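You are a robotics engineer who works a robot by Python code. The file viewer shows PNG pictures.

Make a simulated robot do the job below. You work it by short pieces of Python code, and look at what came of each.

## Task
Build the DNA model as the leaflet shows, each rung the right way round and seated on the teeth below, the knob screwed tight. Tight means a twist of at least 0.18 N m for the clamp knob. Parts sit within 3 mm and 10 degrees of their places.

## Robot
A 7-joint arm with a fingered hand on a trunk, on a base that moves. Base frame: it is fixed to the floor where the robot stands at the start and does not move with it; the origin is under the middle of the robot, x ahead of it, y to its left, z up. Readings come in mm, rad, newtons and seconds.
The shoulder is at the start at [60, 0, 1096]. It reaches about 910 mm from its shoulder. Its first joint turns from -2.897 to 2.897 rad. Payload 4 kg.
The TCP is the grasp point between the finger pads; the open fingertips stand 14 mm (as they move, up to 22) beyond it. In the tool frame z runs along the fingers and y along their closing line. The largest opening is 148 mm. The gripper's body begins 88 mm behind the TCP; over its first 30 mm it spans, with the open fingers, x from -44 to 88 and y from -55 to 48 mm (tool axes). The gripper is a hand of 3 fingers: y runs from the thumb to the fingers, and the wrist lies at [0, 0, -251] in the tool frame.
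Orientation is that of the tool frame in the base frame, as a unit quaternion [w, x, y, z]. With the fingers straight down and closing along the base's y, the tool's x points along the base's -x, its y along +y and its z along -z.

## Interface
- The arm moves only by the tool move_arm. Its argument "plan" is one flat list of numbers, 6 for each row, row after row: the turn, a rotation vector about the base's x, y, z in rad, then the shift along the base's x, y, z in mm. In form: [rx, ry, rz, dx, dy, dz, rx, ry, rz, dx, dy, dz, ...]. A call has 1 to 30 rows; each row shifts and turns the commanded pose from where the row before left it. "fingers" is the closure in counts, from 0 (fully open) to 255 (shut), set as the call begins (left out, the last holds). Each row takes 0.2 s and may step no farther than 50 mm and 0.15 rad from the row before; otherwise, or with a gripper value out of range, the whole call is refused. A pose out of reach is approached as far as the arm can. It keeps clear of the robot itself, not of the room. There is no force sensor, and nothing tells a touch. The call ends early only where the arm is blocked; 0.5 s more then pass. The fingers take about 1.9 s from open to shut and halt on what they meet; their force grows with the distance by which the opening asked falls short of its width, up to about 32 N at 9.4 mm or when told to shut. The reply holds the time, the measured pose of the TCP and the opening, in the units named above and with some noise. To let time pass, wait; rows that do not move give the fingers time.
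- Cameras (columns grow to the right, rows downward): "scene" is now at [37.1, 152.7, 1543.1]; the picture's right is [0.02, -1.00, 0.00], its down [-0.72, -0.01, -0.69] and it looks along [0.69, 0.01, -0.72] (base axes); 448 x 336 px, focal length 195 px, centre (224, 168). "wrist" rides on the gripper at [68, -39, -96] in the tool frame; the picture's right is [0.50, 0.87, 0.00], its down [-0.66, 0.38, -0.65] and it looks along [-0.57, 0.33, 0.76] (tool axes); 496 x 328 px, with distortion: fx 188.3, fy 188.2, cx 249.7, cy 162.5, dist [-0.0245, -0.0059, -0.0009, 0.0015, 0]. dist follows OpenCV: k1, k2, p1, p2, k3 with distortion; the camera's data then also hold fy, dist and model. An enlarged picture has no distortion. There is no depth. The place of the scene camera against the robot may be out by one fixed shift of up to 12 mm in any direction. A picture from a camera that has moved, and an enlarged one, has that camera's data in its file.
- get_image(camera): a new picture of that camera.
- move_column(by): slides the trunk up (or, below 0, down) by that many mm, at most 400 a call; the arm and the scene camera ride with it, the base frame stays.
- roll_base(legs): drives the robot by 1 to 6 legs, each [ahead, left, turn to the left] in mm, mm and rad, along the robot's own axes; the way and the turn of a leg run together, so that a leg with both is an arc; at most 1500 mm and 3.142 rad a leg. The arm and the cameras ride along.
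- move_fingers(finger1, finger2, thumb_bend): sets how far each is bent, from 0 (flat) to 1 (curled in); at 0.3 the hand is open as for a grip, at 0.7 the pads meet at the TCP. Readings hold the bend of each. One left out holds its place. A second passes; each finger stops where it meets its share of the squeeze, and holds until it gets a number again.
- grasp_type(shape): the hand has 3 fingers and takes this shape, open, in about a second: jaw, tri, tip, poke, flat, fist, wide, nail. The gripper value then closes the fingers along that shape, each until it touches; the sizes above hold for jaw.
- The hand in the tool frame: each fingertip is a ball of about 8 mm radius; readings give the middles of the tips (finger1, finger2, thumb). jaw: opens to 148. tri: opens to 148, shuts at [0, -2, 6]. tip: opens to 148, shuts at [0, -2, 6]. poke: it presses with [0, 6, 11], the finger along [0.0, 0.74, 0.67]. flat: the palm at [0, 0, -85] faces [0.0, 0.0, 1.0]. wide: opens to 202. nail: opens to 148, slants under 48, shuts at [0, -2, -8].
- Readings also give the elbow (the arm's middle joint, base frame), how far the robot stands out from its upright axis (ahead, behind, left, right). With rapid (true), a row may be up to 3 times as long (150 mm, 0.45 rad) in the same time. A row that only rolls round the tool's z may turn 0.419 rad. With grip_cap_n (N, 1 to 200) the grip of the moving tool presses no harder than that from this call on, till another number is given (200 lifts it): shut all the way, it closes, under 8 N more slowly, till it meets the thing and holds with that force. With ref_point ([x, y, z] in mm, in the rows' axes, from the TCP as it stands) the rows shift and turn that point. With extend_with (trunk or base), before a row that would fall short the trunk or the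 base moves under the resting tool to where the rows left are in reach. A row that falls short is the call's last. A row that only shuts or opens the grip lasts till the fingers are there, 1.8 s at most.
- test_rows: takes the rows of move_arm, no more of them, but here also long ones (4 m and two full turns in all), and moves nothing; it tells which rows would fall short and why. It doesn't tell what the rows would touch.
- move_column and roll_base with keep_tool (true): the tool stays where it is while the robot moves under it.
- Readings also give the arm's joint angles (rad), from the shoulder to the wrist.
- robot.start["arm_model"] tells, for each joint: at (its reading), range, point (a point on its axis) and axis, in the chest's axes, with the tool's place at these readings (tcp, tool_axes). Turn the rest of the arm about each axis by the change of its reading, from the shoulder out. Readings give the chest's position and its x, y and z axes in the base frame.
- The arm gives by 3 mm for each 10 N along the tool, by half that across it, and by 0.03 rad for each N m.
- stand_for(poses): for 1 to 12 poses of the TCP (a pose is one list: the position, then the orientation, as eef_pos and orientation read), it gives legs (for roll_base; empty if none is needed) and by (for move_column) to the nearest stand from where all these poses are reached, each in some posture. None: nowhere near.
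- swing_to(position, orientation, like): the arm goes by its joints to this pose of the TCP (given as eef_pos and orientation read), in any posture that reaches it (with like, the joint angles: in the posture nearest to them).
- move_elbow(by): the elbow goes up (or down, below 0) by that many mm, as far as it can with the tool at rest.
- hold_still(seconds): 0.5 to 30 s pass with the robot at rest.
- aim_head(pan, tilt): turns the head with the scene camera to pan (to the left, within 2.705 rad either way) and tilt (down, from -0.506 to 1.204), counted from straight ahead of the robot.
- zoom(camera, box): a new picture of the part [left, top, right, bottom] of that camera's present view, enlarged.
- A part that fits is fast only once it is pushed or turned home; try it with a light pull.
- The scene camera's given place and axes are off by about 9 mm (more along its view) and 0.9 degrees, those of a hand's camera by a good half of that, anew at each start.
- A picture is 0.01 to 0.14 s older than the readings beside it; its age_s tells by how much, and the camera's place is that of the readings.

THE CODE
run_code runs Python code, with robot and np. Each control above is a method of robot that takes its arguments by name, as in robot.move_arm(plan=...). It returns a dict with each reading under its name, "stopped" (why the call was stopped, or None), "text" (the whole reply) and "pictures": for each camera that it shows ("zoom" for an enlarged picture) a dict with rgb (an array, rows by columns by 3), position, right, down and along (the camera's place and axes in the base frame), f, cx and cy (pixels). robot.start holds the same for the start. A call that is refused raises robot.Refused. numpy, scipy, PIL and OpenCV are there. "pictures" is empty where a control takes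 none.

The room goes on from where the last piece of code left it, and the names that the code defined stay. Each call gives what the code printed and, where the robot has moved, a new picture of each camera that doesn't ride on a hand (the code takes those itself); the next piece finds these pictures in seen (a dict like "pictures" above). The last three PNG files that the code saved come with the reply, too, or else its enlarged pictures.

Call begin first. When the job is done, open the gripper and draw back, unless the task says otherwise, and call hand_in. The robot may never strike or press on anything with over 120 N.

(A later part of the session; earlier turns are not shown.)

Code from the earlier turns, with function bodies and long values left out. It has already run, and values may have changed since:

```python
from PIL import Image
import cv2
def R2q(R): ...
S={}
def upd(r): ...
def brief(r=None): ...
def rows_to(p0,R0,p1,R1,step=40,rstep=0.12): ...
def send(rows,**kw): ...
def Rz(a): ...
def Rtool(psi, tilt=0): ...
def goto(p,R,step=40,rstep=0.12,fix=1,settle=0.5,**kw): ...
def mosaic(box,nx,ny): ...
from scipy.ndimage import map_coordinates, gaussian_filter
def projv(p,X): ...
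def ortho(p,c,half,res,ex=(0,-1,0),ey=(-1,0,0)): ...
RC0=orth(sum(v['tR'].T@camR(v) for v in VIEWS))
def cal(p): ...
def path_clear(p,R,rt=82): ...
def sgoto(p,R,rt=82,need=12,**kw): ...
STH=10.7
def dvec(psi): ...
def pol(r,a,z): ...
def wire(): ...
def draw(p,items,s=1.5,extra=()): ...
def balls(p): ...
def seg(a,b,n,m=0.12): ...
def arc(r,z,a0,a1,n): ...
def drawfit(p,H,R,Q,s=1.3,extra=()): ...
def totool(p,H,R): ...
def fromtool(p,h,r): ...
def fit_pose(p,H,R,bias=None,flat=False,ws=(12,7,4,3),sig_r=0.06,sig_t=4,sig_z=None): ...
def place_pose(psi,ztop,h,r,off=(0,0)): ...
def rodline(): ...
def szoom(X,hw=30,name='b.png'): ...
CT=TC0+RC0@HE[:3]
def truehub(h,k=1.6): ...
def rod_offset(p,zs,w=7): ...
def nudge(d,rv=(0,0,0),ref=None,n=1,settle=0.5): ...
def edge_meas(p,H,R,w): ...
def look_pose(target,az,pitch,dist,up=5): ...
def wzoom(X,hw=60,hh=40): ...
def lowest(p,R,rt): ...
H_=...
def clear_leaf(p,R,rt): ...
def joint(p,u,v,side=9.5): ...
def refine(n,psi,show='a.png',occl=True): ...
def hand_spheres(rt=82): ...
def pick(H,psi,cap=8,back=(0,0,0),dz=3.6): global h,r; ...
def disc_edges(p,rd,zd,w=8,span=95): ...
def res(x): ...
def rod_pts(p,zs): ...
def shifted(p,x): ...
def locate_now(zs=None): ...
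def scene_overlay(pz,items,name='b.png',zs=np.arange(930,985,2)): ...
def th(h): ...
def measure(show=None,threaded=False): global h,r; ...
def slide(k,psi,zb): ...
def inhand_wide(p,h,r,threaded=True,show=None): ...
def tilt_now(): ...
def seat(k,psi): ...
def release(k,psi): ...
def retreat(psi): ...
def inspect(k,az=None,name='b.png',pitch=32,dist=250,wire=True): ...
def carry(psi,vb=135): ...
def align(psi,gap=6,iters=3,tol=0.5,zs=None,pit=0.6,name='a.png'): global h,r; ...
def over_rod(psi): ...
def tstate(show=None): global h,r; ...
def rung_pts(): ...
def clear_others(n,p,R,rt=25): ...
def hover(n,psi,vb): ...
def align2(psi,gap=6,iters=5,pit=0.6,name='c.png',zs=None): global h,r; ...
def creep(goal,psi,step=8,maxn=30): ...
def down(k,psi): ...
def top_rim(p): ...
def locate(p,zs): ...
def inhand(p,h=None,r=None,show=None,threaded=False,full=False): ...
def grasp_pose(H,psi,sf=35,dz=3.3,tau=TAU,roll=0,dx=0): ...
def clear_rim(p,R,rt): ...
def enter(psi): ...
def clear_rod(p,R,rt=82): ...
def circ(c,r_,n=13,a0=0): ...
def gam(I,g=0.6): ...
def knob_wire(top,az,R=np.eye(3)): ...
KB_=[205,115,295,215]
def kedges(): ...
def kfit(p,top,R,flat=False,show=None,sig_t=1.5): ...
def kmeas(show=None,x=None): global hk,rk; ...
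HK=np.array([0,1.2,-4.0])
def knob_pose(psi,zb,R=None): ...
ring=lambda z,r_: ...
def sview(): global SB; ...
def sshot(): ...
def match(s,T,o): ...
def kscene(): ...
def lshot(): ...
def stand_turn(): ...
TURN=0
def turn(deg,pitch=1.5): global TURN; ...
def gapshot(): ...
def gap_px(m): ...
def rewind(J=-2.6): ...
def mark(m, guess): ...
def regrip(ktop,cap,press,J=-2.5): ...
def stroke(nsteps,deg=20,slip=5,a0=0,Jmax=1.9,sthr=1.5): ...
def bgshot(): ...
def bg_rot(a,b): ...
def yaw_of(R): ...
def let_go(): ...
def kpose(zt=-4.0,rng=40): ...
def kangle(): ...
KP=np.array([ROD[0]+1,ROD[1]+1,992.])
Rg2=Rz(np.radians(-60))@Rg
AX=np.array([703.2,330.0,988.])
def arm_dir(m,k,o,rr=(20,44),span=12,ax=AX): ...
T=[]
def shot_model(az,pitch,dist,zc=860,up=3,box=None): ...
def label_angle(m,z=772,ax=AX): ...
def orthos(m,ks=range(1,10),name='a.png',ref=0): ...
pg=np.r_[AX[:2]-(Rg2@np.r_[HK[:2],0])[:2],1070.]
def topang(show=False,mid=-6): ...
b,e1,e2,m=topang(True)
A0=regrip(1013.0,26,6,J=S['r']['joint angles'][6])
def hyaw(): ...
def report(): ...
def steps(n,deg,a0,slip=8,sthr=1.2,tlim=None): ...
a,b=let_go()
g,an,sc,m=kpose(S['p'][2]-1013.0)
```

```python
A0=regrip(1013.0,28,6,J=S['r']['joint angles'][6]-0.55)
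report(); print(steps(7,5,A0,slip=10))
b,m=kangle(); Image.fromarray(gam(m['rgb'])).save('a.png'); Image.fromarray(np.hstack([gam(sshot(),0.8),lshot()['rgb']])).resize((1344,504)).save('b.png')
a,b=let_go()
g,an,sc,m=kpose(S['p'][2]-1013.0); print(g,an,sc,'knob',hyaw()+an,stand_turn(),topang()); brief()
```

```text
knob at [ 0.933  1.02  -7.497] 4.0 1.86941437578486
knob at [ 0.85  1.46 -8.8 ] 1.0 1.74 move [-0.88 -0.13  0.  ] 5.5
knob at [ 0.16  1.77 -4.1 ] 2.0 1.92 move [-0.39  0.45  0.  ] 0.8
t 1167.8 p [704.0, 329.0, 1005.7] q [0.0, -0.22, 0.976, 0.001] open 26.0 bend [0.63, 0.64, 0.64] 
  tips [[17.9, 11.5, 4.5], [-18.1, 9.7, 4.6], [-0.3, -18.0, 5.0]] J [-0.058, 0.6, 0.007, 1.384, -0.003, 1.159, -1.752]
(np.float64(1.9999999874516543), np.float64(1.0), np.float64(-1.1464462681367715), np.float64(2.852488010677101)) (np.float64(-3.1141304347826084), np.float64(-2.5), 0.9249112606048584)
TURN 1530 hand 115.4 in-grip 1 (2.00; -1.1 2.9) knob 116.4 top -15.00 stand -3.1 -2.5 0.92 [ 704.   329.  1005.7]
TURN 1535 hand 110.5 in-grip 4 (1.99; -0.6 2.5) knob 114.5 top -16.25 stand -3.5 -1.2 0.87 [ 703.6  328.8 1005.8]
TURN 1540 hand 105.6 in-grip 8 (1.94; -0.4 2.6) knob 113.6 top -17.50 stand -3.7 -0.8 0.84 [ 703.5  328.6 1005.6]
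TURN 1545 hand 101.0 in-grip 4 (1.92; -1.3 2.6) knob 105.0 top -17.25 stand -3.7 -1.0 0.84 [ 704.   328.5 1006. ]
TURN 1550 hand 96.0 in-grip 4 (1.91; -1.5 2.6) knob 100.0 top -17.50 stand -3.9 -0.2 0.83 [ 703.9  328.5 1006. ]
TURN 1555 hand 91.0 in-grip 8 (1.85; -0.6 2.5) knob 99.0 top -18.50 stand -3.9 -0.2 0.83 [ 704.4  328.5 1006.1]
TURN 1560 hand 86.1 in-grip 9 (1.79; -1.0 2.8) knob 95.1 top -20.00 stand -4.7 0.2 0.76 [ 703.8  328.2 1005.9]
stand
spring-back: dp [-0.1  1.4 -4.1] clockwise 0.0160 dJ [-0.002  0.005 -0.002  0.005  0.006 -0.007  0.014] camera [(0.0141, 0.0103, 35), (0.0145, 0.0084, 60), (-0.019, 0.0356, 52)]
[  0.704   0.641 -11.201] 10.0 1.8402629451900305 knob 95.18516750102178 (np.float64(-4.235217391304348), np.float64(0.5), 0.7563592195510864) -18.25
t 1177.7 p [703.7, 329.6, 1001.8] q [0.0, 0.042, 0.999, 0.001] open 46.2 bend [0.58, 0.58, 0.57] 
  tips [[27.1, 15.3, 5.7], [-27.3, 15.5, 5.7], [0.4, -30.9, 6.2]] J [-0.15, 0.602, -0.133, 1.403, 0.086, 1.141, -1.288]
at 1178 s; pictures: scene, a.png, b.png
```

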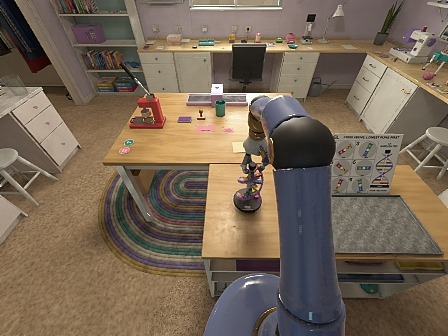

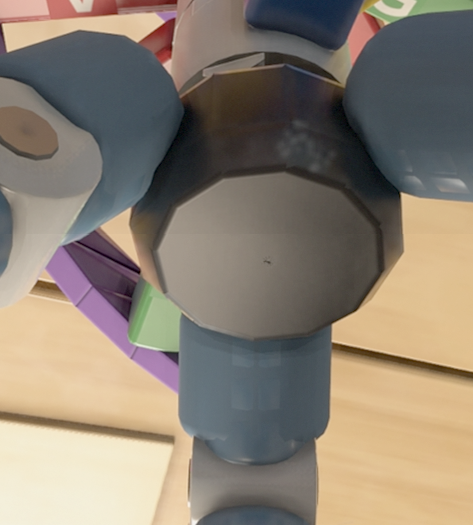

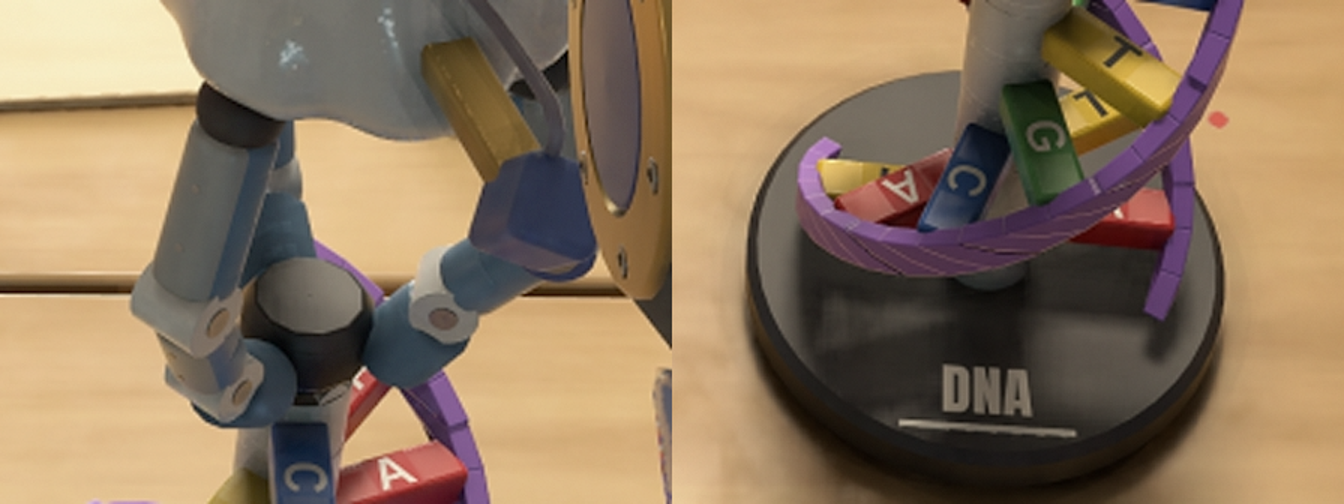

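```python
nudge([0,0,36],n=3)
upd(robot.move_arm(plan=[0]*12,fingers=140)); upd(robot.hold_still(seconds=0.5)); brief()
T_=np.array(S['r']['fingertips']); mid=np.array([0,0.5*(T_[0,1]+T_[1,1]),0]); print(mid)
t0=topang(); print('top',t0)
R2=Rtool(STH+90+288+t0+90-2); p2=np.r_[AX[:2]-(R2@mid)[:2],1037.]
goto(p2,R2,step=10); p2[2]=1012; goto(p2,R2,step=8); brief()
def kabs(ktop=1013.0):
    global HK,KB_
    hk0,kb0=HK,KB_
    t=S['R'].T@(np.r_[AX[:2],ktop]-S['p']); d=RC0.T@(t-CT); u=249.7+188.3*d[0]/d[2]; v=162.5+188.3*d[1]/d[2]
    HK=t; KB_=[u-36,v-48,u+36,v+32]
    try: g,a,sc,m=kpose(t[2],25)
    finally: HK,KB_=hk0,kb0
    return (hyaw()+a),(S['p']+S['R']@g),sc,m
ka,kc,sc,m=kabs(); print('knob',ka,ka%30,kc,sc)
m=cal(mosaic([150,60,370,230],3,2))
ex=balls(m)
for t in S['r']['fingertips'][:2]:
    c=S['p']+S['R']@np.array(t); ex.append([np.r_[c[:2],983.7]+1.5*dvec(a) for a in range(0,361,45)])
Image.fromarray(draw(dict(m,rgb=gam(m['rgb'])),[(np.r_[AX[:2],988],Rz(np.radians(STH+90+288+t0)))],1.0,ex)).save('a.png')
Image.fromarray(np.hstack([gam(sshot(),0.8),lshot()['rgb']])).resize((1344,504)).save('b.png')
```

```text
t 1180.6 p [704.6, 330.7, 1037.9] q [0.0, 0.042, 0.999, 0.001] open 66.1 bend [0.52, 0.52, 0.52] 
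  tips [[36.3, 19.7, 5.5], [-35.5, 20.1, 5.5], [-0.1, -41.0, 5.4]] J [-0.15, 0.574, -0.131, 1.333, 0.077, 1.239, -1.278]
[ 0.  19.9  0. ]
top -18.25
t 1185.7 p [706.5, 310.3, 1013.9] q [0.001, -0.074, 0.997, -0.002] open 66.1 bend [0.52, 0.52, 0.52] 
  tips [[36.3, 19.7, 5.5], [-35.5, 20.1, 5.5], [-0.1, -41.0, 5.4]] J [-0.084, 0.583, -0.082, 1.395, 0.045, 1.166, -1.527]
knob 96.48952270242596 6.489522702425958 [ 702.943  329.885 1013.   ] 1.9071789565004131
at 1186 s; pictures: scene, a.png, b.png
```

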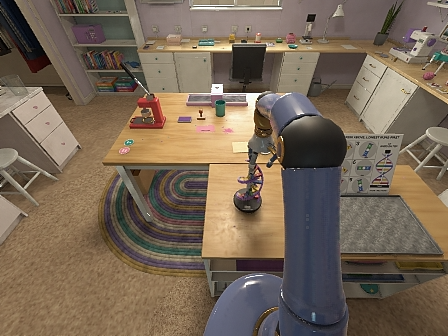

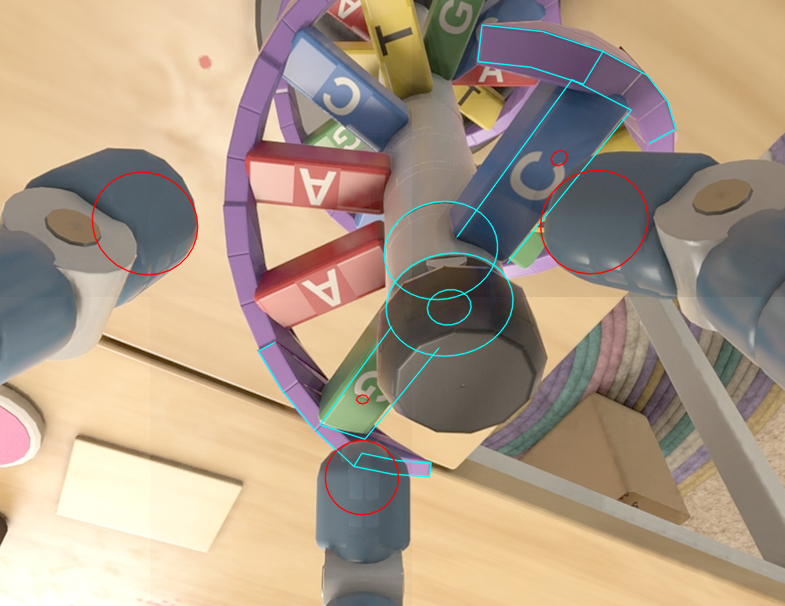

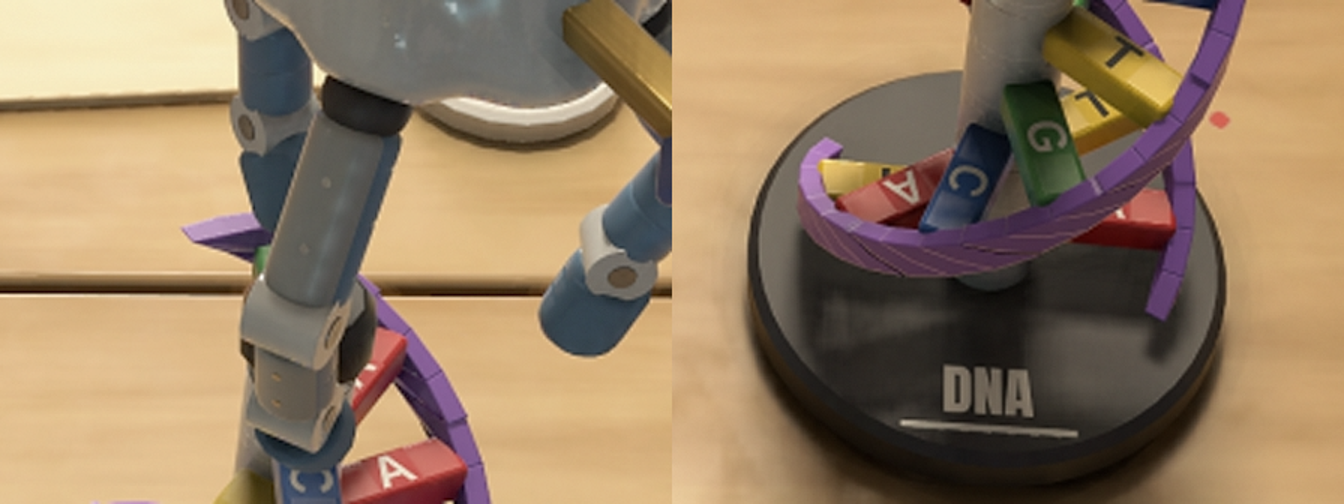

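```python
def angs(show=None):
    m=cal(mosaic([190,40,340,200],1,2))
    o=[arm_dir(m,9,180,rr=(16,34),span=22),arm_dir(m,8,0,rr=(22,44),span=22),arm_dir(m,7,0,rr=(22,44),span=22),arm_dir(m,6,0,rr=(22,44),span=22)]
    if show: Image.fromarray(gam(m['rgb'])).save(show)
    return [(float(x[0][0]),float(x[1]),float(x[2])) for x in o]
print(angs())
zc=1013.0
for dz in (-10,-4,-2,-2,-2,-2):
    nudge([0,0,dz],n=max(1,int(-dz/3))); zc+=dz; print('cmd',zc,S['p'],R2q(S['R']).round(3),S['r']['fingertips'],S['r']['joint angles'])
print(angs('a.png'),stand_turn())
Image.fromarray(np.hstack([gam(sshot(),0.8),lshot()['rgb']])).resize((1344,504)).save('b.png')
```

```text
[(-18.0, -18.0, -18.0), (-17.0, -17.25, -16.0), (19.75, 20.0, 17.25), (22.0, 22.0, -12.0)]
Traceback (most recent call last):
  File "code132", line 9, in <module>
    nudge([0,0,dz],n=max(1,int(-dz/3))); zc+=dz; print('cmd',zc,S['p'],R2q(S['R']).round(3),S['r']['fingertips'],S['r']['joint angles'])
                                                                       ^^^^^^^^^^^^^^^^^
AttributeError: 'list' object has no attribute 'round'. Did you mean: 'count'?
at 1187 s; pictures: scene, 3085_zoom.png, 3086_zoom.png
```

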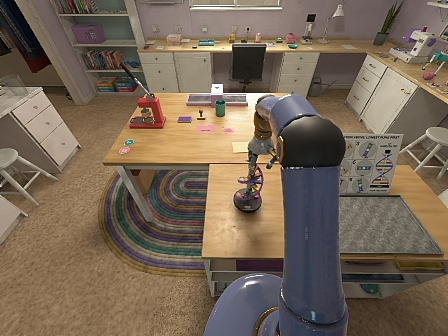

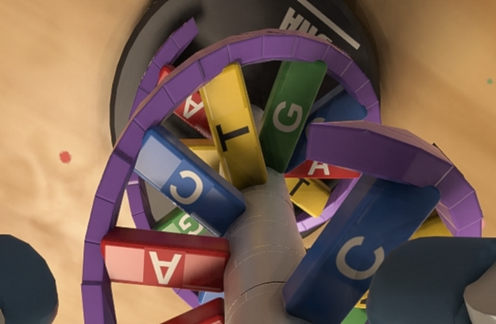

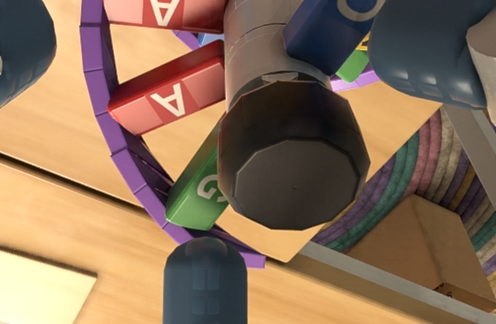

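```python
def angs(show=None,c=-8):
    m=cal(mosaic([180,40,340,200],1,2))
    o=[arm_dir(m,9,180+c,rr=(16,34),span=14),arm_dir(m,8,c,rr=(22,44),span=14),arm_dir(m,7,c,rr=(22,44),span=12),arm_dir(m,6,c+2,rr=(22,44),span=12)]
    if show: Image.fromarray(gam(m['rgb'])).save(show)
    return [(float(x[0][0]+cc),float(x[1]+cc),float(x[2]+cc)) for x,cc in zip(o,(c,c,c,c+2))]
print(angs(),S['p'])
for dz in (-4,-2,-2,-2,-2):
    nudge([0,0,dz],n=2); zc+=dz; print('cmd',zc,S['p'],np.round(R2q(S['R']),3),S['r']['fingertips'],S['r']['joint angles'])
print(angs('a.png'),stand_turn())
Image.fromarray(np.hstack([gam(sshot(),0.8),lshot()['rgb']])).resize((1344,504)).save('b.png')
```

```text
[(-18.5, -18.75, -18.5), (-15.75, -19.5, -16.25), (-13.0, -16.0, -13.25), (-10.75, -10.75, -12.5)] [ 705.9  309.7 1004. ]
cmd 999.0 [ 707.6  310.7 1001.1] [ 0.001 -0.073  0.997 -0.002] [[36.3, 19.7, 5.5], [-35.5, 20.1, 5.5], [-0.1, -41.0, 5.4]] [-0.082, 0.599, -0.08, 1.407, 0.045, 1.136, -1.527]
cmd 997.0 [705.7 308.9 998.4] [ 0.001 -0.073  0.997 -0.002] [[36.3, 19.7, 5.5], [-35.5, 20.1, 5.5], [-0.1, -41.0, 5.4]] [-0.082, 0.6, -0.08, 1.414, 0.045, 1.127, -1.527]
cmd 995.0 [706.5 308.8 997.8] [ 0.001 -0.073  0.997 -0.002] [[36.3, 19.7, 5.5], [-36.3, 20.5, 6.5], [-0.1, -41.0, 5.4]] [-0.08, 0.6, -0.079, 1.415, 0.045, 1.124, -1.529]
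cmd 993.0 [706.7 309.  997.1] [ 0.002 -0.074  0.997  0.   ] [[36.5, 20.9, 4.9], [-35.4, 20.9, 5.7], [-0.1, -41.0, 5.4]] [-0.079, 0.602, -0.077, 1.417, 0.049, 1.122, -1.531]
cmd 991.0 [706.7 309.7 995.3] [ 0.001 -0.073  0.997  0.002] [[36.5, 20.9, 4.9], [-35.4, 20.9, 5.7], [-0.1, -41.0, 5.4]] [-0.077, 0.604, -0.075, 1.415, 0.051, 1.121, -1.532]
[(-15.5, -17.5, -15.25), (-15.0, -14.5, -15.5), (-12.25, -9.75, -12.75), (-11.5, -11.0, -12.75)] (np.float64(-4.359782608695652), np.float64(0.0), 0.7566178441047668)
at 1193 s; pictures: scene, a.png, b.png
```

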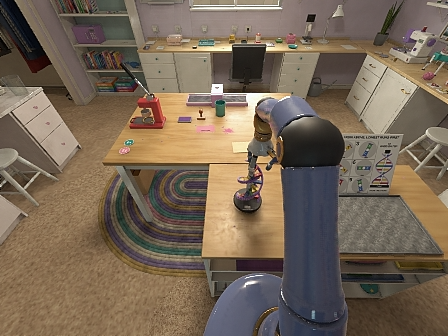

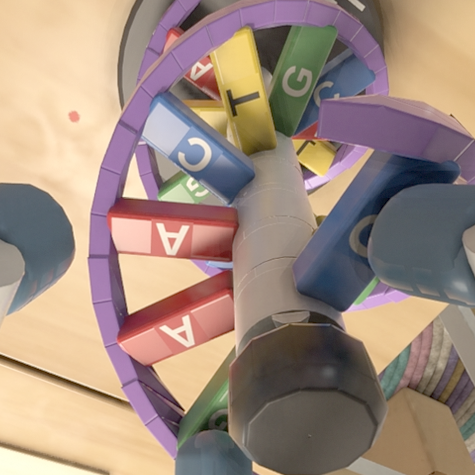

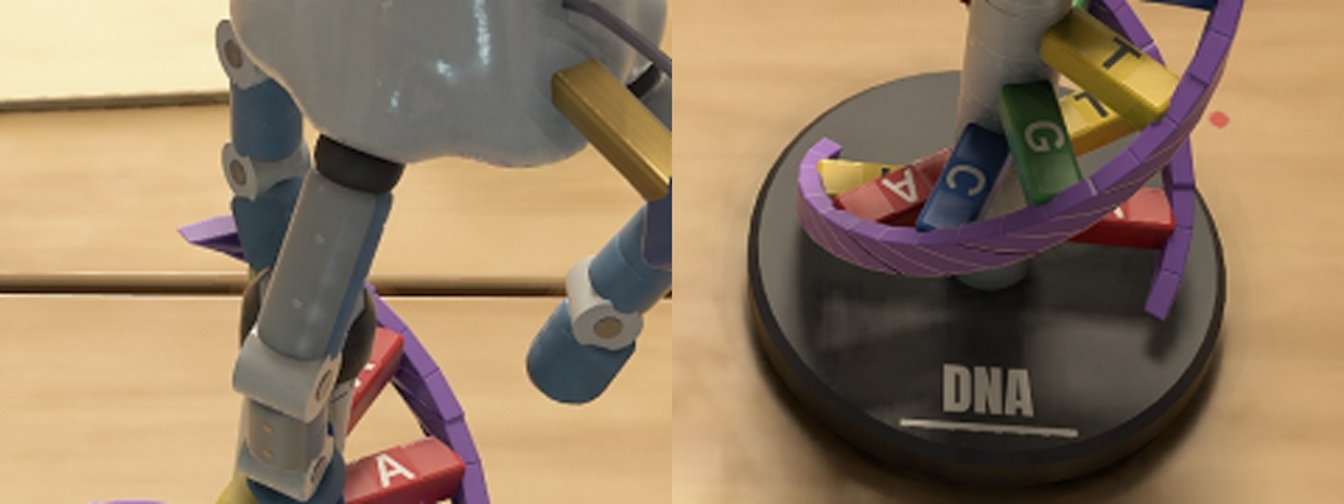

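```python
nudge([0,0,-1.5]); zc-=1.5
def twist(deg):
    ref=np.r_[AX[:2]-S['p'][:2],-14]; n=2
    r_=send([[0,0,np.radians(deg)/n,0,0,0]]*n,ref_point=[float(x) for x in ref]); upd(robot.hold_still(seconds=0.5))
    ka,kc,sc,m=kabs(); A=angs('a.png'); st=stand_turn()
    print('hand %.1f'%hyaw(),'knob %.1f'%ka,kc[:2],'rungs',A,'stand %.1f %.1f %.2f'%st,S['p'],S['r']['fingertips'][:2]); return r_,ka,A,st
for i in range(2):
    r_,ka,A,st=twist(3)
    if r_.get('stopped') or abs(st[0]+4.3)>1.5: break
Image.fromarray(np.hstack([gam(sshot(),0.8),lshot()['rgb']])).resize((1344,504)).save('b.png')
```

```text
hand 101.5 knob 99.5 [701.049 327.954] rungs [(-13.5, -15.25, -13.25), (-13.75, -13.25, -14.25), (-11.75, -8.75, -11.75), (-10.5, -10.5, -11.75)] stand -4.4 0.0 0.76 [706.7 309.3 995.1] [[36.2, 20.9, 5.2], [-35.4, 20.9, 5.7]]
hand 104.1 knob 101.1 [701.578 329.116] rungs [(-12.75, -14.75, -12.5), (-13.0, -12.5, -13.5), (-10.5, -14.25, -10.75), (-10.25, -9.25, -11.25)] stand -4.2 0.0 0.76 [707.9 308.8 997.1] [[35.7, 21.5, 5.9], [-36.2, 21.0, 6.2]]
at 1196 s; pictures: scene, a.png, b.png
```

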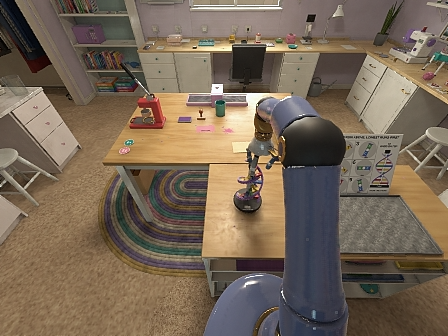

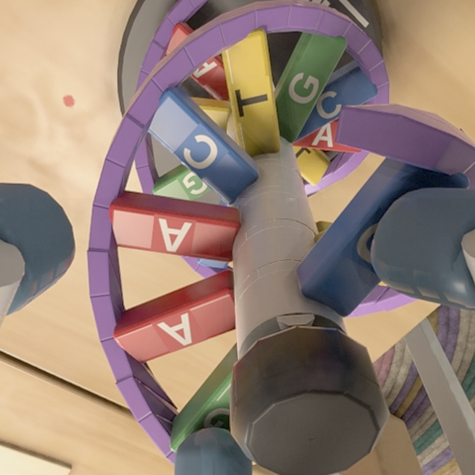

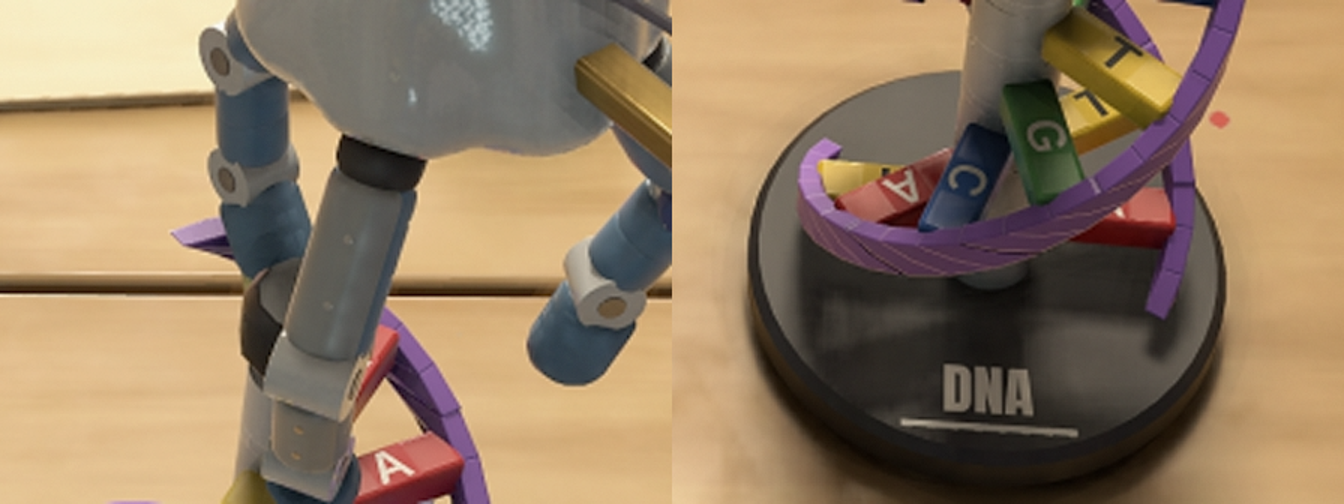

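```python
def ktopview(ktop=1013.0):
    m=wzoom(np.r_[AX[:2],ktop-3],40,30); return m
def kphase(m,ktop=1013.0,show=None):
    res=0.1; I=ortho(m,np.r_[AX[:2],ktop],20,res,ex=(1,0,0),ey=(0,-1,0)); L=gaussian_filter(np.log(I.astype(np.float32).mean(2)+8),1.5); gy,gx=np.gradient(L); best=None
    K=np.zeros((400,400),np.float32); out=[]
    for a in np.arange(0,30,0.5):
        tot=0
        for i in range(12):
            n=dvec(a+30*i)[:2]*[1,-1]; t=np.array([-n[1],n[0]]); G=np.minimum(np.maximum(np.abs(gx*n[0]+gy*n[1])-3*np.abs(gx*t[0]+gy*t[1]),0),0.02)
            for s_ in np.linspace(-2.6,2.6,7):
                c=(200+(12.12*n+s_*t)/res).round().astype(int); tot=tot+G[c[1]-35:c[1]+36,c[0]-35:c[0]+36]
        j=np.unravel_index(tot.argmax(),tot.shape); out.append((tot[j],a,(j[1]-35)*res,-(j[0]-35)*res))
    O=np.array(out); w=np.clip(O[:,0]-np.percentile(O[:,0],60),0,None); ph=np.degrees(np.angle((w*np.exp(12j*np.radians(O[:,1]))).sum()))/12%30; b=O[O[:,0].argmax()]
    J=gam(I).copy(); P=np.array([[200+(b[2]+13.6*np.cos(np.radians(ph+15+30*i)))/res,200-(b[3]+13.6*np.sin(np.radians(ph+15+30*i)))/res] for i in range(13)]); cv2.polylines(J,[P.round().astype(np.int32)],False,(0,255,255),1,cv2.LINE_AA)
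    return ph,b,J
mk=ktopview(); ph,b,J=kphase(mk); print(ph,b)
Image.fromarray(np.hstack([J,cv2.resize(gam(mk['rgb']),(600,400))])).save('a.png'); print(kabs()[:3])
```

```text
9.698696725106117 [ 1.605  9.5   -1.5   -1.1  ]
(np.float64(101.13640614429542), array([ 701.578,  329.116, 1013.   ]), np.float64(1.7397401315123788))
at 1196 s; pictures: a.png
```

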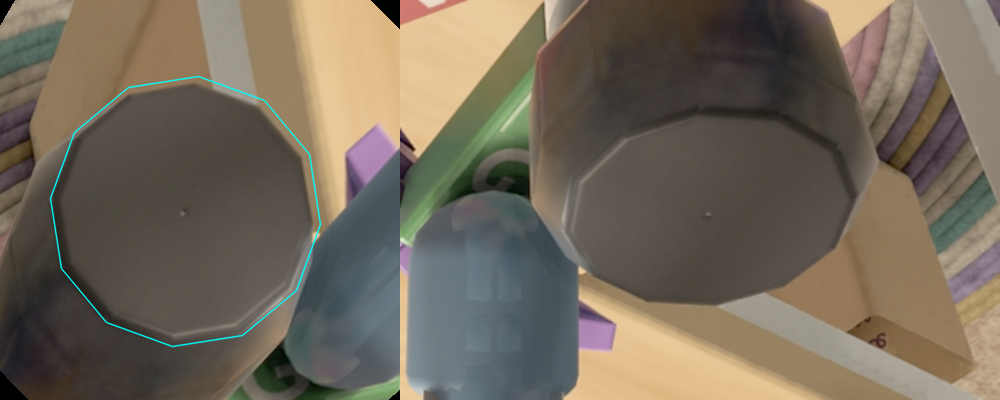

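```python
nudge([0,0,-3.5],n=3); zc-=3.5; print(zc,S['p'],S['r']['fingertips'],hyaw(),kphase(ktopview())[:2],angs())
for i in range(2):
    r_,ka,A,st=twist(3); print('   phase',kphase(ktopview())[:2])
    if r_.get('stopped') or abs(st[0]+4.3)>1.5: break
Image.fromarray(np.hstack([gam(sshot(),0.8),lshot()['rgb']])).resize((1344,504)).save('b.png')
```

```text
986.0 [707.3 311.  996.2] [[35.9, 21.1, 6.4], [-36.2, 21.0, 6.2], [-0.1, -41.0, 5.4]] 104.13663022525684 (np.float64(10.782790430163068), array([ 1.662, 11.   , -1.7  ,  0.1  ])) [(-13.5, -13.5, -13.5), (-11.75, -15.25, -12.25), (-12.25, -12.25, -9.75), (-8.75, -8.25, -9.75)]
hand 107.0 knob 104.0 [701.227 328.656] rungs [(-9.5, -10.5, -9.5), (-9.75, -9.25, -10.0), (-7.5, -5.75, -7.5), (-6.25, -5.75, -7.75)] stand -4.5 -0.2 0.78 [707.8 310.  996.5] [[35.2, 20.0, 6.0], [-36.1, 19.7, 6.1]]
   phase (np.float64(13.255147487721024), array([ 1.633, 13.   , -1.7  , -1.6  ]))
hand 110.1 knob 105.1 [701.322 328.733] rungs [(-7.75, -10.25, -7.75), (-8.0, -7.75, -8.5), (-5.75, -3.5, -6.25), (-5.0, -4.5, -5.75)] stand -4.5 -0.2 0.78 [709.2 310.5 996. ] [[34.7, 21.2, 5.5], [-35.3, 20.7, 4.8]]
   phase (np.float64(14.886751338103613), array([ 1.631, 14.5  , -1.7  , -1.7  ]))
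at 1200 s; pictures: scene, a.png, b.png
```

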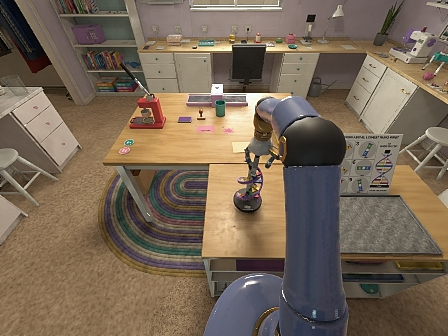

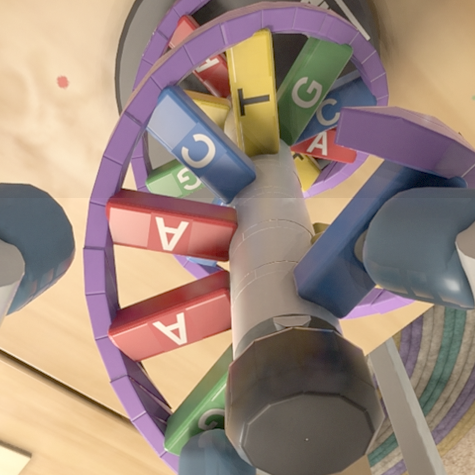

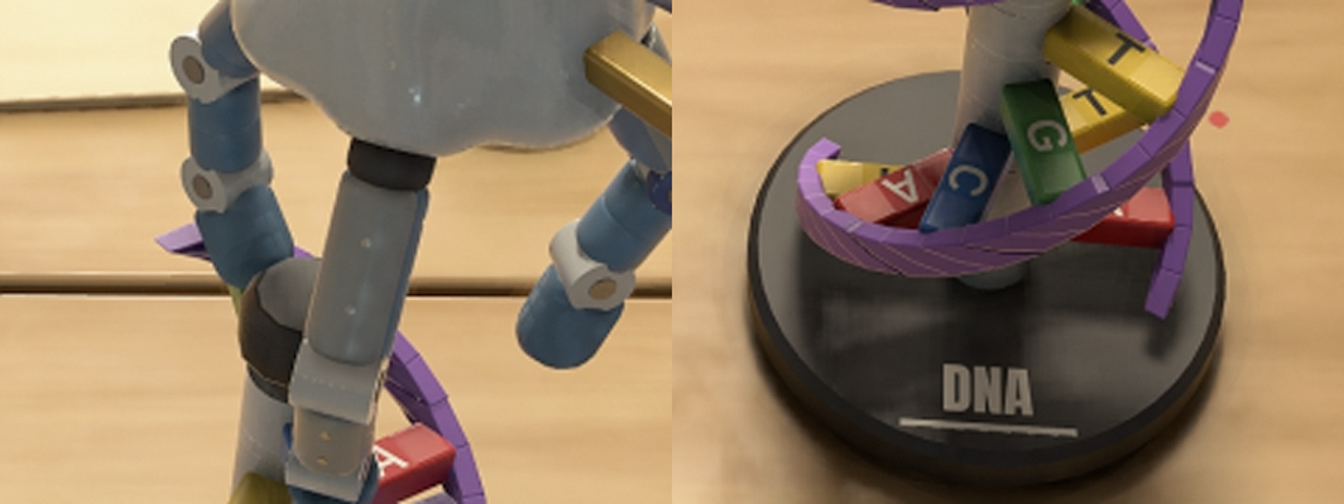

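```python
nudge([0,0,1.5]); zc+=1.5
for i in range(3):
    r_,ka,A,st=twist(3); print('   phase',kphase(ktopview())[:2])
    if r_.get('stopped') or abs(st[0]+4.3)>1.5: break
a=bgshot(); y0=hyaw(); J0=np.array(S['r']['joint angles']); nudge([0,0,12],n=4); b=bgshot()
print('spring-back (ccw +) %.4f'%np.radians(hyaw()-y0),np.array(S['r']['joint angles'])-J0,'camera (cw +)',bg_rot(a,b),S['p'])
nudge([0,0,14],n=2); print(kphase(ktopview())[:2],angs('a.png',c=-2),stand_turn()); brief()
Image.fromarray(np.hstack([gam(sshot(),0.8),lshot()['rgb']])).resize((1344,504)).save('b.png')
```

```text
hand 113.5 knob 107.5 [701.45  328.915] rungs [(-6.25, -20.25, -6.0), (-6.75, -6.25, -7.25), (-4.5, -1.0, -5.0), (-3.75, -3.25, -5.25)] stand -4.4 -0.2 0.78 [710.  311.  996.6] [[34.8, 21.2, 6.0], [-35.8, 19.8, 6.3]]
   phase (np.float64(16.151838263566447), array([ 1.604, 17.   , -1.5  , -1.5  ]))
hand 116.0 knob 108.0 [701.202 328.416] rungs [(-18.25, -18.5, -5.0), (-5.5, -5.0, -6.0), (-3.25, -6.75, -3.25), (-2.25, -1.75, -3.75)] stand -4.5 -0.2 0.78 [711.3 311.4 995.7] [[37.4, 21.3, 5.9], [-35.8, 20.5, 6.2]]
   phase (np.float64(17.379658881669656), array([ 1.623, 17.   , -2.   , -1.7  ]))
hand 119.0 knob 109.0 [701.337 328.899] rungs [(-18.25, -18.25, -3.75), (-4.25, -8.5, -4.25), (-1.75, -5.25, -2.25), (-1.0, -0.5, -2.5)] stand -4.4 -0.2 0.78 [712.2 312.1 997. ] [[37.4, 21.3, 5.9], [-37.1, 20.9, 5.9]]
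   phase (np.float64(18.959744462340943), array([ 1.553, 19.5  , -1.7  , -1.2  ]))
spring-back (ccw +) 0.0058 [-0.005 -0.012 -0.004  0.007 -0.01  -0.001  0.002] camera (cw +) [(-0.0004, 0.0015, 78), (-0.0011, 0.0013, 73), (0.0346, 0.021, 76)] [ 714.2  311.5 1000.5]
(np.float64(19.22700310121479), array([ 1.506, 19.   , -1.3  ,  0.4  ])) [(-5.25, 3.0, -5.25), (-5.25, -5.25, -4.5), (-2.75, -2.75, -1.75), (-1.25, -0.75, -1.75)] (np.float64(-4.235217391304348), np.float64(0.5), 0.7769502401351929)
t 1209.0 p [714.5, 312.0, 1015.0] q [0.001, -0.253, 0.968, 0.001] open 66.4 bend [0.52, 0.52, 0.52] 
  tips [[34.9, 20.0, 6.3], [-36.2, 21.1, 6.4], [-0.1, -41.0, 5.4]] J [-0.017, 0.607, 0.014, 1.346, -0.007, 1.185, -1.855]
at 1209 s; pictures: scene, a.png, b.png
```

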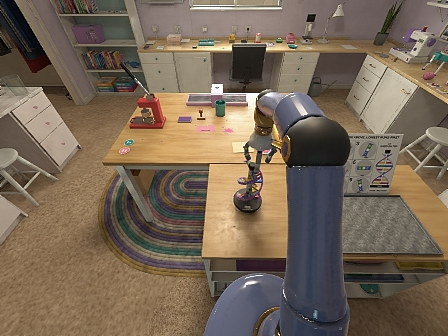

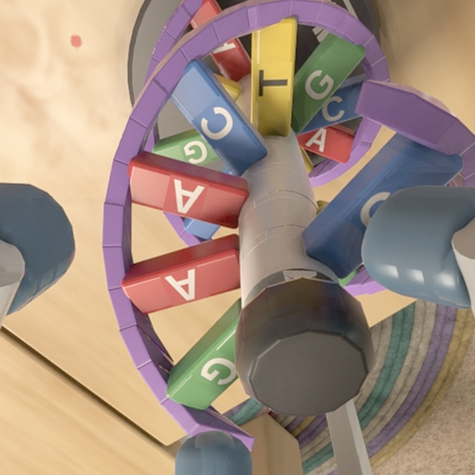

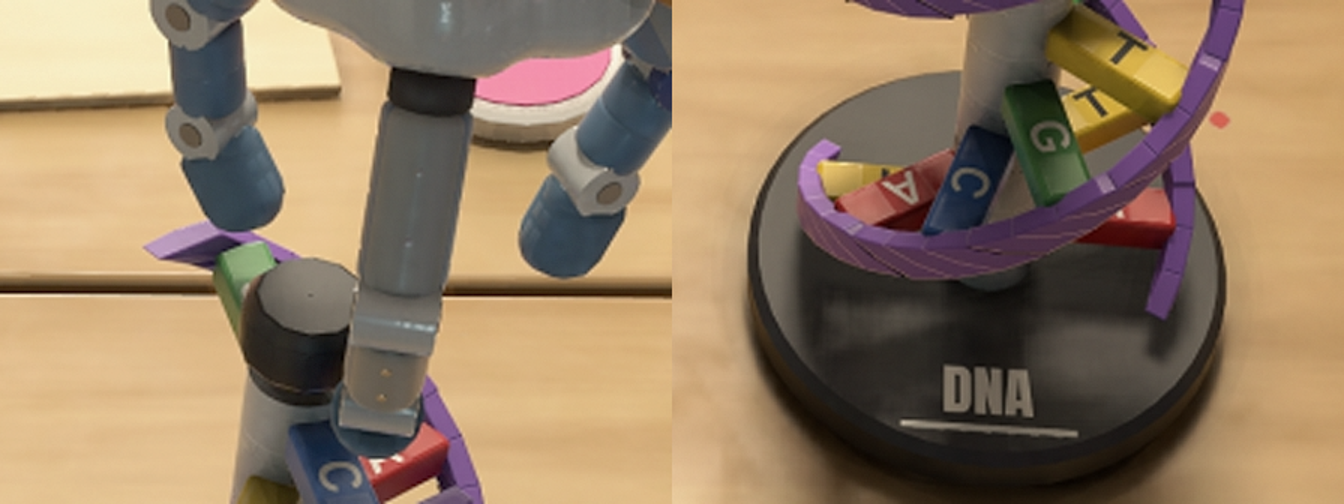

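```python
nudge([0,0,24],n=2)
upd(robot.move_arm(plan=[0]*12,fingers=175))
Rg3=Rtool(109.2); pg=np.r_[AX[:2]-(Rg3@np.r_[HK[:2],0])[:2],1038.]; goto(pg,Rg3,step=10); pg[2]=1010; goto(pg,Rg3,step=8); brief()
print('before',kphase(ktopview())[:2],topang())
A0=regrip(1013.0,26,4.5,J=S['r']['joint angles'][6])
def far_yaw():
    return bgshot()[:2]
def rep2():
    ph=kphase(ktopview())[0]; t=topang(); st=stand_turn(); print('hand %.2f'%hyaw(),'J7',S['r']['joint angles'][6],'knob phase %.1f'%ph,'top %.2f'%t,'stand %.1f %.1f %.2f'%st,S['p']); return ph,t,st
ph,t,st=rep2()
for i in range(6):
    turn(2,pitch=0); ph,t,st=rep2()
    if t<-8.6 or abs(st[0]+4.3)>1.2: break
a,b=let_go(); rep2()
```

```text
t 1217.0 p [703.1, 329.7, 1009.9] q [-0.002, -0.168, 0.986, 0.0] open 45.4 bend [0.57, 0.57, 0.58] 
  tips [[27.1, 15.5, 5.8], [-26.7, 16.3, 6.0], [0.3, -31.1, 4.9]] J [-0.072, 0.595, -0.009, 1.381, 0.003, 1.173, -1.651]
before (np.float64(19.260905240916465), array([ 1.633, 19.   , -1.3  , -1.4  ])) -6.0
knob at [ 1.244 -0.498 -3.096] 0.0 1.8075807815794844
knob at [ 1.36 -0.3  -3.5 ] 0.0 1.84 move [-0.79 -1.87  0.  ] 0.2
knob at [-1.06  0.9  -2.6 ] 0.0 1.85 move [ 1.1   0.07 -0.  ] -0.7
t 1224.2 p [702.2, 328.3, 1008.9] q [-0.001, -0.168, 0.986, 0.0] open 26.0 bend [0.64, 0.63, 0.63] 
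  tips [[16.7, 9.9, 5.3], [-18.4, 10.3, 5.3], [0.5, -19.2, 5.8]] J [-0.093, 0.593, -0.044, 1.389, 0.026, 1.161, -1.669]
(np.float64(1.8923293434785635), np.float64(-1.0), np.float64(-0.6225690728214265), np.float64(1.0427164954624648)) (np.float64(-4.359782608695652), np.float64(0.0), 0.7778198719024658)
hand 109.34 J7 -1.669 knob phase 19.0 top -6.00 stand -4.4 0.0 0.78 [ 702.2  328.3 1008.9]
hand 107.36 J7 -1.637 knob phase 19.2 top -6.00 stand -4.2 -0.2 0.78 [ 702.5  328.3 1008.9]
hand 105.63 J7 -1.609 knob phase 18.9 top -6.25 stand -4.2 0.0 0.78 [ 702.5  328.4 1008.9]
hand 103.55 J7 -1.576 knob phase 17.7 top -7.00 stand -4.4 0.0 0.77 [ 702.5  328.4 1008.9]
hand 101.93 J7 -1.546 knob phase 16.7 top -8.00 stand -4.4 0.0 0.77 [ 702.4  328.5 1008.9]
hand 99.87 J7 -1.517 knob phase 15.3 top -9.25 stand -4.4 -0.2 0.77 [ 702.9  329.2 1007.5]
spring-back: dp [-0.6  0.2 -1.8] clockwise 0.0081 dJ [-0.002  0.003  0.     0.     0.002 -0.002  0.009] camera [(0.0091, 0.013, 47), (0.0096, 0.0042, 46), (0.0027, 0.0083, 79)]
hand 99.40 J7 -1.508 knob phase 15.5 top -9.25 stand -4.2 0.2 0.77 [ 702.3  329.4 1005.7]
at 1231 s; pictures: scene, 3265_zoom.png, 3266_zoom.png, 3267_zoom.png
```

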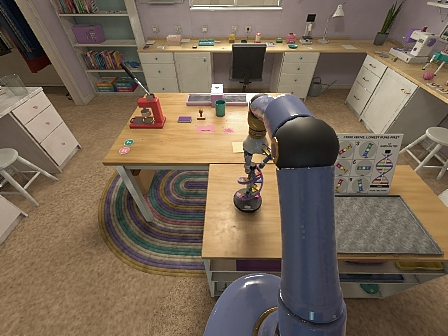

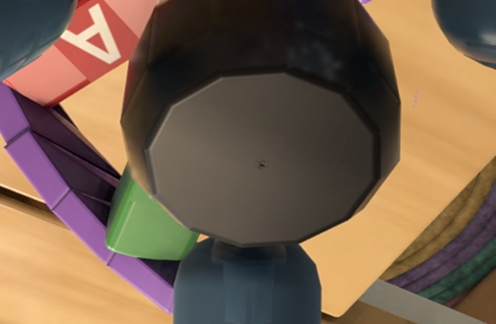

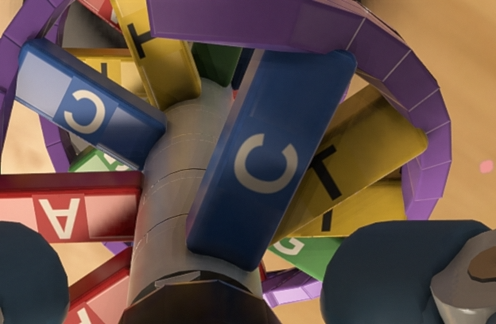

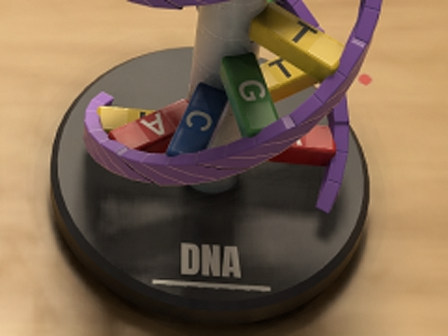

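```python
A0=regrip(1013.0,26,4.5,J=S['r']['joint angles'][6])
ph,t,st=rep2()
for i in range(9):
    turn(-2,pitch=0); ph,t,st=rep2()
    if t>-4 or abs(st[0]+4.3)>1.2: break
a,b=let_go(); rep2()
```

```text
knob at [ 2.18   0.252 -7.287] 5.0 1.7321239603721346
knob at [ 1.41  1.25 -6.79] 1.0 1.88 move [-1.38 -0.29  0.01] 3.5
knob at [ 0.02  0.66 -6.2 ] 0.0 1.79 move [ 0.11 -0.53  0.  ] 2.9
t 1239.4 p [702.2, 328.4, 1008.3] q [0.0, -0.122, 0.993, 0.0] open 28.9 bend [0.64, 0.63, 0.63] 
  tips [[17.5, 10.7, 5.4], [-17.6, 10.8, 5.0], [0.1, -19.4, 3.5]] J [-0.099, 0.593, -0.058, 1.391, 0.035, 1.161, -1.583]
(np.float64(1.857886994933163), np.float64(1.0), np.float64(-0.7647244139479725), np.float64(1.3987040654377485)) (np.float64(-4.359782608695652), np.float64(0.0), 0.7699361443519592)
hand 104.01 J7 -1.583 knob phase 15.2 top -9.25 stand -4.4 0.0 0.77 [ 702.2  328.4 1008.3]
hand 105.98 J7 -1.614 knob phase 15.1 top -9.25 stand -4.2 -0.2 0.77 [ 702.1  328.3 1008.3]
hand 107.95 J7 -1.646 knob phase 15.5 top -9.00 stand -4.2 0.0 0.77 [ 701.9  328.2 1008.2]
hand 110.17 J7 -1.676 knob phase 17.4 top -7.25 stand -4.4 0.0 0.78 [ 702.   328.3 1008.2]
hand 111.79 J7 -1.703 knob phase 19.2 top -6.00 stand -4.5 0.0 0.78 [ 702.   328.4 1008.2]
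hand 113.90 J7 -1.735 knob phase 21.3 top -4.75 stand -4.5 0.0 0.79 [ 702.1  328.4 1008.2]
hand 115.65 J7 -1.768 knob phase 22.9 top -3.50 stand -4.5 0.0 0.79 [ 702.3  328.4 1008.2]
spring-back: dp [-0.8  1.3 -2.8] clockwise -0.0102 dJ [ 0.     0.004  0.001  0.004  0.    -0.003 -0.005] camera [(-0.0082, 0.0051, 74), (-0.0083, 0.0077, 59), (-0.0115, 0.0045, 79)]
hand 116.24 J7 -1.773 knob phase 23.1 top -2.75 stand -4.2 0.2 0.78 [ 701.5  329.7 1005.4]
at 1248 s; pictures: scene, 3329_zoom.png, 3330_zoom.png, 3331_zoom.png
```

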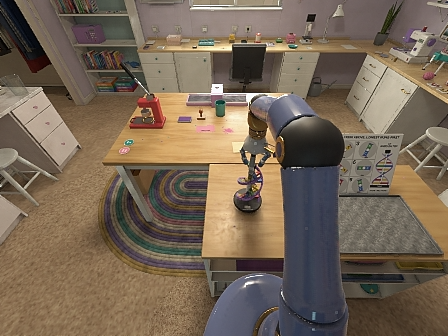

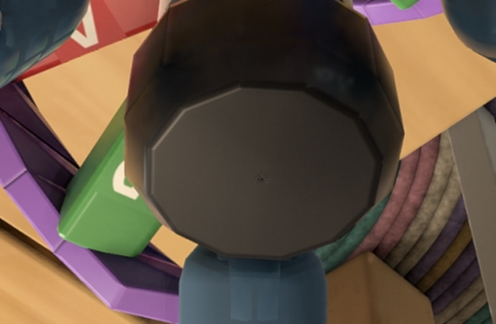

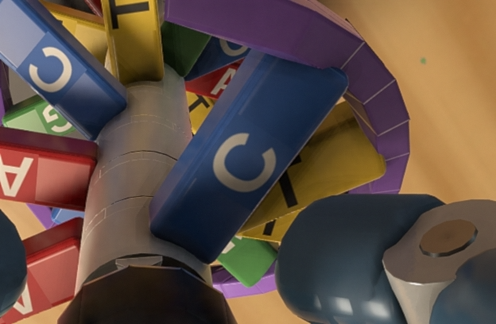

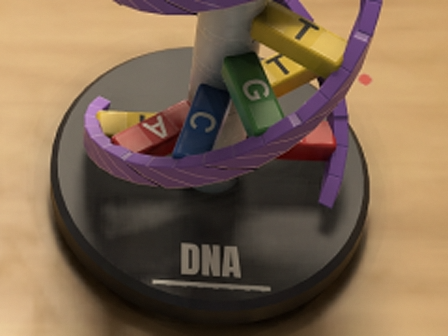

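```python
nudge([0,0,62],n=3)
p,R=look_pose(KP,STH+25,25,290,up=3); sgoto(p,R,rt=50,fix=0)
upd(robot.move_arm(plan=[0]*12,fingers=60))
def side(zt,pitch,dist,az=STH+25,hh=55):
    X=np.r_[AX[:2],zt]; p,R=look_pose(X,az,pitch,dist,up=3); rr=rows_to(S['p'],S['R'],p,R,25,0.12); t=robot.test_rows(plan=[float(x) for row in rr for x in row])['text']
    print(p,path_clear(p,R,76),t[:100]); assert t.startswith('every'); sgoto(p,R,rt=76,step=20,fix=0)
    c=S['p']+S['R']@CT; d=(S['R']@RC0).T@(X-c); u=249.7+188.3*d[0]/d[2]; v=162.5+188.3*d[1]/d[2]
    return cal(mosaic([u-26,v-hh,u+26,v+hh],1,3))
s1=side(965,5,195); s2=side(895,12,195); print(s1['f'],s1['rgb'].shape)
def lab(m):
    I=gam(m['rgb']).copy()
    for k in range(0,10):
        e=m['position']-np.r_[AX[:2],0]; e[2]=0; e/=np.linalg.norm(e); q=projv(m,np.array([np.r_[AX[:2],790+22*k]+13.3*e]))[0]
        if 0<q[1]<I.shape[0]: cv2.line(I,(0,int(q[1])),(25,int(q[1])),(0,255,255),1)
    return I[::-1,::-1]
H_=min(s1['rgb'].shape[0],s2['rgb'].shape[0]); Image.fromarray(np.hstack([lab(s1)[:H_],lab(s2)[:H_]])).save('a.png')
```

```text
[638.474 285.717 974.492] 16.713793596351014 every row is in reach
fingertips at the last pose, as now bent (base frame): [[592.0, 320.0, 948.0],
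[639.888 286.733 913.977] -11.5 every row is in reach
fingertips at the last pose, as now bent (base frame): [[589.0, 320.0, 889.0],
Traceback (most recent call last):
  File "code140", line 9, in <module>
    s1=side(965,5,195); s2=side(895,12,195); print(s1['f'],s1['rgb'].shape)
                           ~~~~^^^^^^^^^^^^
  File "code140", line 6, in side
    print(p,path_clear(p,R,76),t[:100]); assert t.startswith('every'); sgoto(p,R,rt=76,step=20,fix=0)
                                                                       ~~~~~^^^^^^^^^^^^^^^^^^^^^^^^^
  File "code16", line 21, in sgoto
    assert c>need,('clearance',c)
           ^^^^^^
AssertionError: ('clearance', np.float64(-11.5))
at 1257 s; pictures: scene, 3341_zoom.png, 3342_zoom.png, 3343_zoom.png
```

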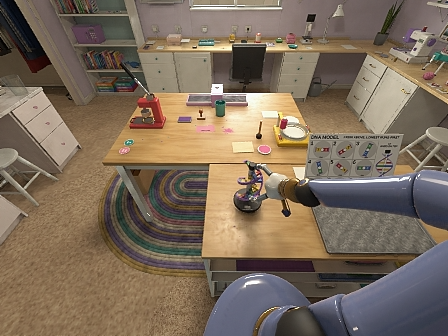

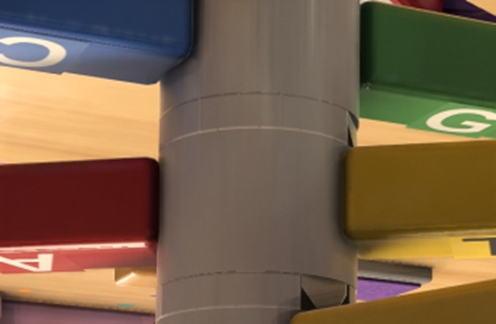

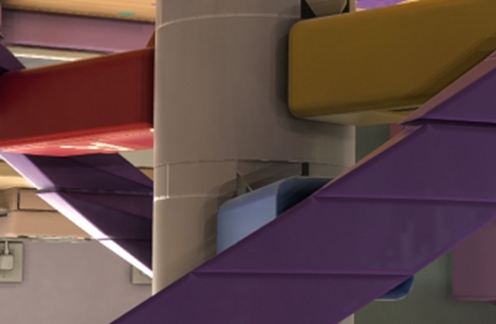

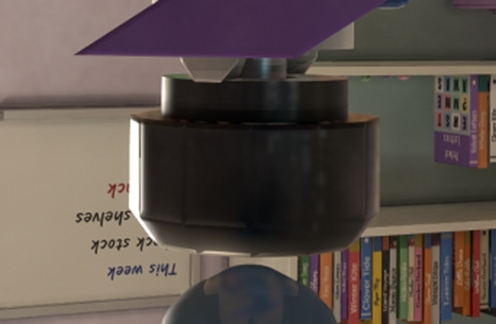

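```python
def lab(m):
    I=gam(m['rgb']).copy()
    for k in range(0,10):
        e=m['position']-np.r_[AX[:2],0]; e[2]=0; e/=np.linalg.norm(e); q=projv(m,np.array([np.r_[AX[:2],790+22*k]+13.3*e]))[0]
        if 0<q[1]<I.shape[0]: cv2.line(I,(0,int(q[1])),(25,int(q[1])),(0,255,255),1)
    return I[::-1,::-1]
p,R=look_pose(np.r_[AX[:2],965],STH+25,8,255,up=3); sgoto(p,R,rt=76,fix=0)
s2=side(890,12,250,hh=42); s3=side(825,22,260,hh=42)
T=[lab(x) for x in (s1,s2,s3)]; T=[cv2.resize(x,None,fx=900/x.shape[0],fy=900/x.shape[0],interpolation=cv2.INTER_CUBIC) for x in T]
Image.fromarray(np.hstack(T)).save('a.png'); brief()
```

```text
[596.2   255.34  920.412] 2.9950925697654327 every row is in reach
fingertips at the last pose, as now bent (base frame): [[546.0, 287.0, 897.0],
Traceback (most recent call last):
  File "code141", line 8, in <module>
    s2=side(890,12,250,hh=42); s3=side(825,22,260,hh=42)
  File "code140", line 6, in side
    print(p,path_clear(p,R,76),t[:100]); assert t.startswith('every'); sgoto(p,R,rt=76,step=20,fix=0)
                                                                       ~~~~~^^^^^^^^^^^^^^^^^^^^^^^^^
  File "code16", line 21, in sgoto
    assert c>need,('clearance',c)
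           ^^^^^^
AssertionError: ('clearance', np.float64(2.9950925697654327))
at 1258 s; pictures: scene
```

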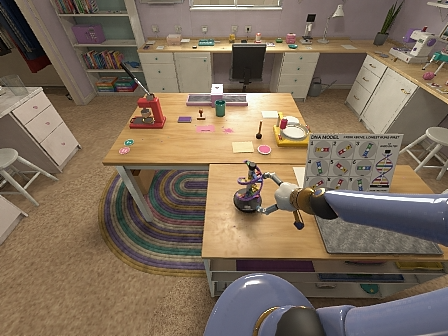

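```python
p,R=look_pose(np.r_[AX[:2],965],STH+25,8,285,up=3); sgoto(p,R,rt=76,fix=0)
s2=side(890,12,280,hh=38); s3=side(825,22,290,hh=38)
T=[lab(x) for x in (s1,s2,s3)]; T=[cv2.resize(x,None,fx=900/x.shape[0],fy=900/x.shape[0],interpolation=cv2.INTER_CUBIC) for x in T]
Image.fromarray(np.hstack(T)).save('a.png'); brief()
```

```text
[572.37  238.216 926.649] 32.32706368376422 would fall short: row 2 (row 2: joint 4 at its end (1 is at the shoulder); short by 21.0 mm and 0.01
Traceback (most recent call last):
  File "code142", line 2, in <module>
    s2=side(890,12,280,hh=38); s3=side(825,22,290,hh=38)
  File "code140", line 6, in side
    print(p,path_clear(p,R,76),t[:100]); assert t.startswith('every'); sgoto(p,R,rt=76,step=20,fix=0)
                                                ~~~~~~~~~~~~^^^^^^^^^
AssertionError
at 1260 s; pictures: scene
```

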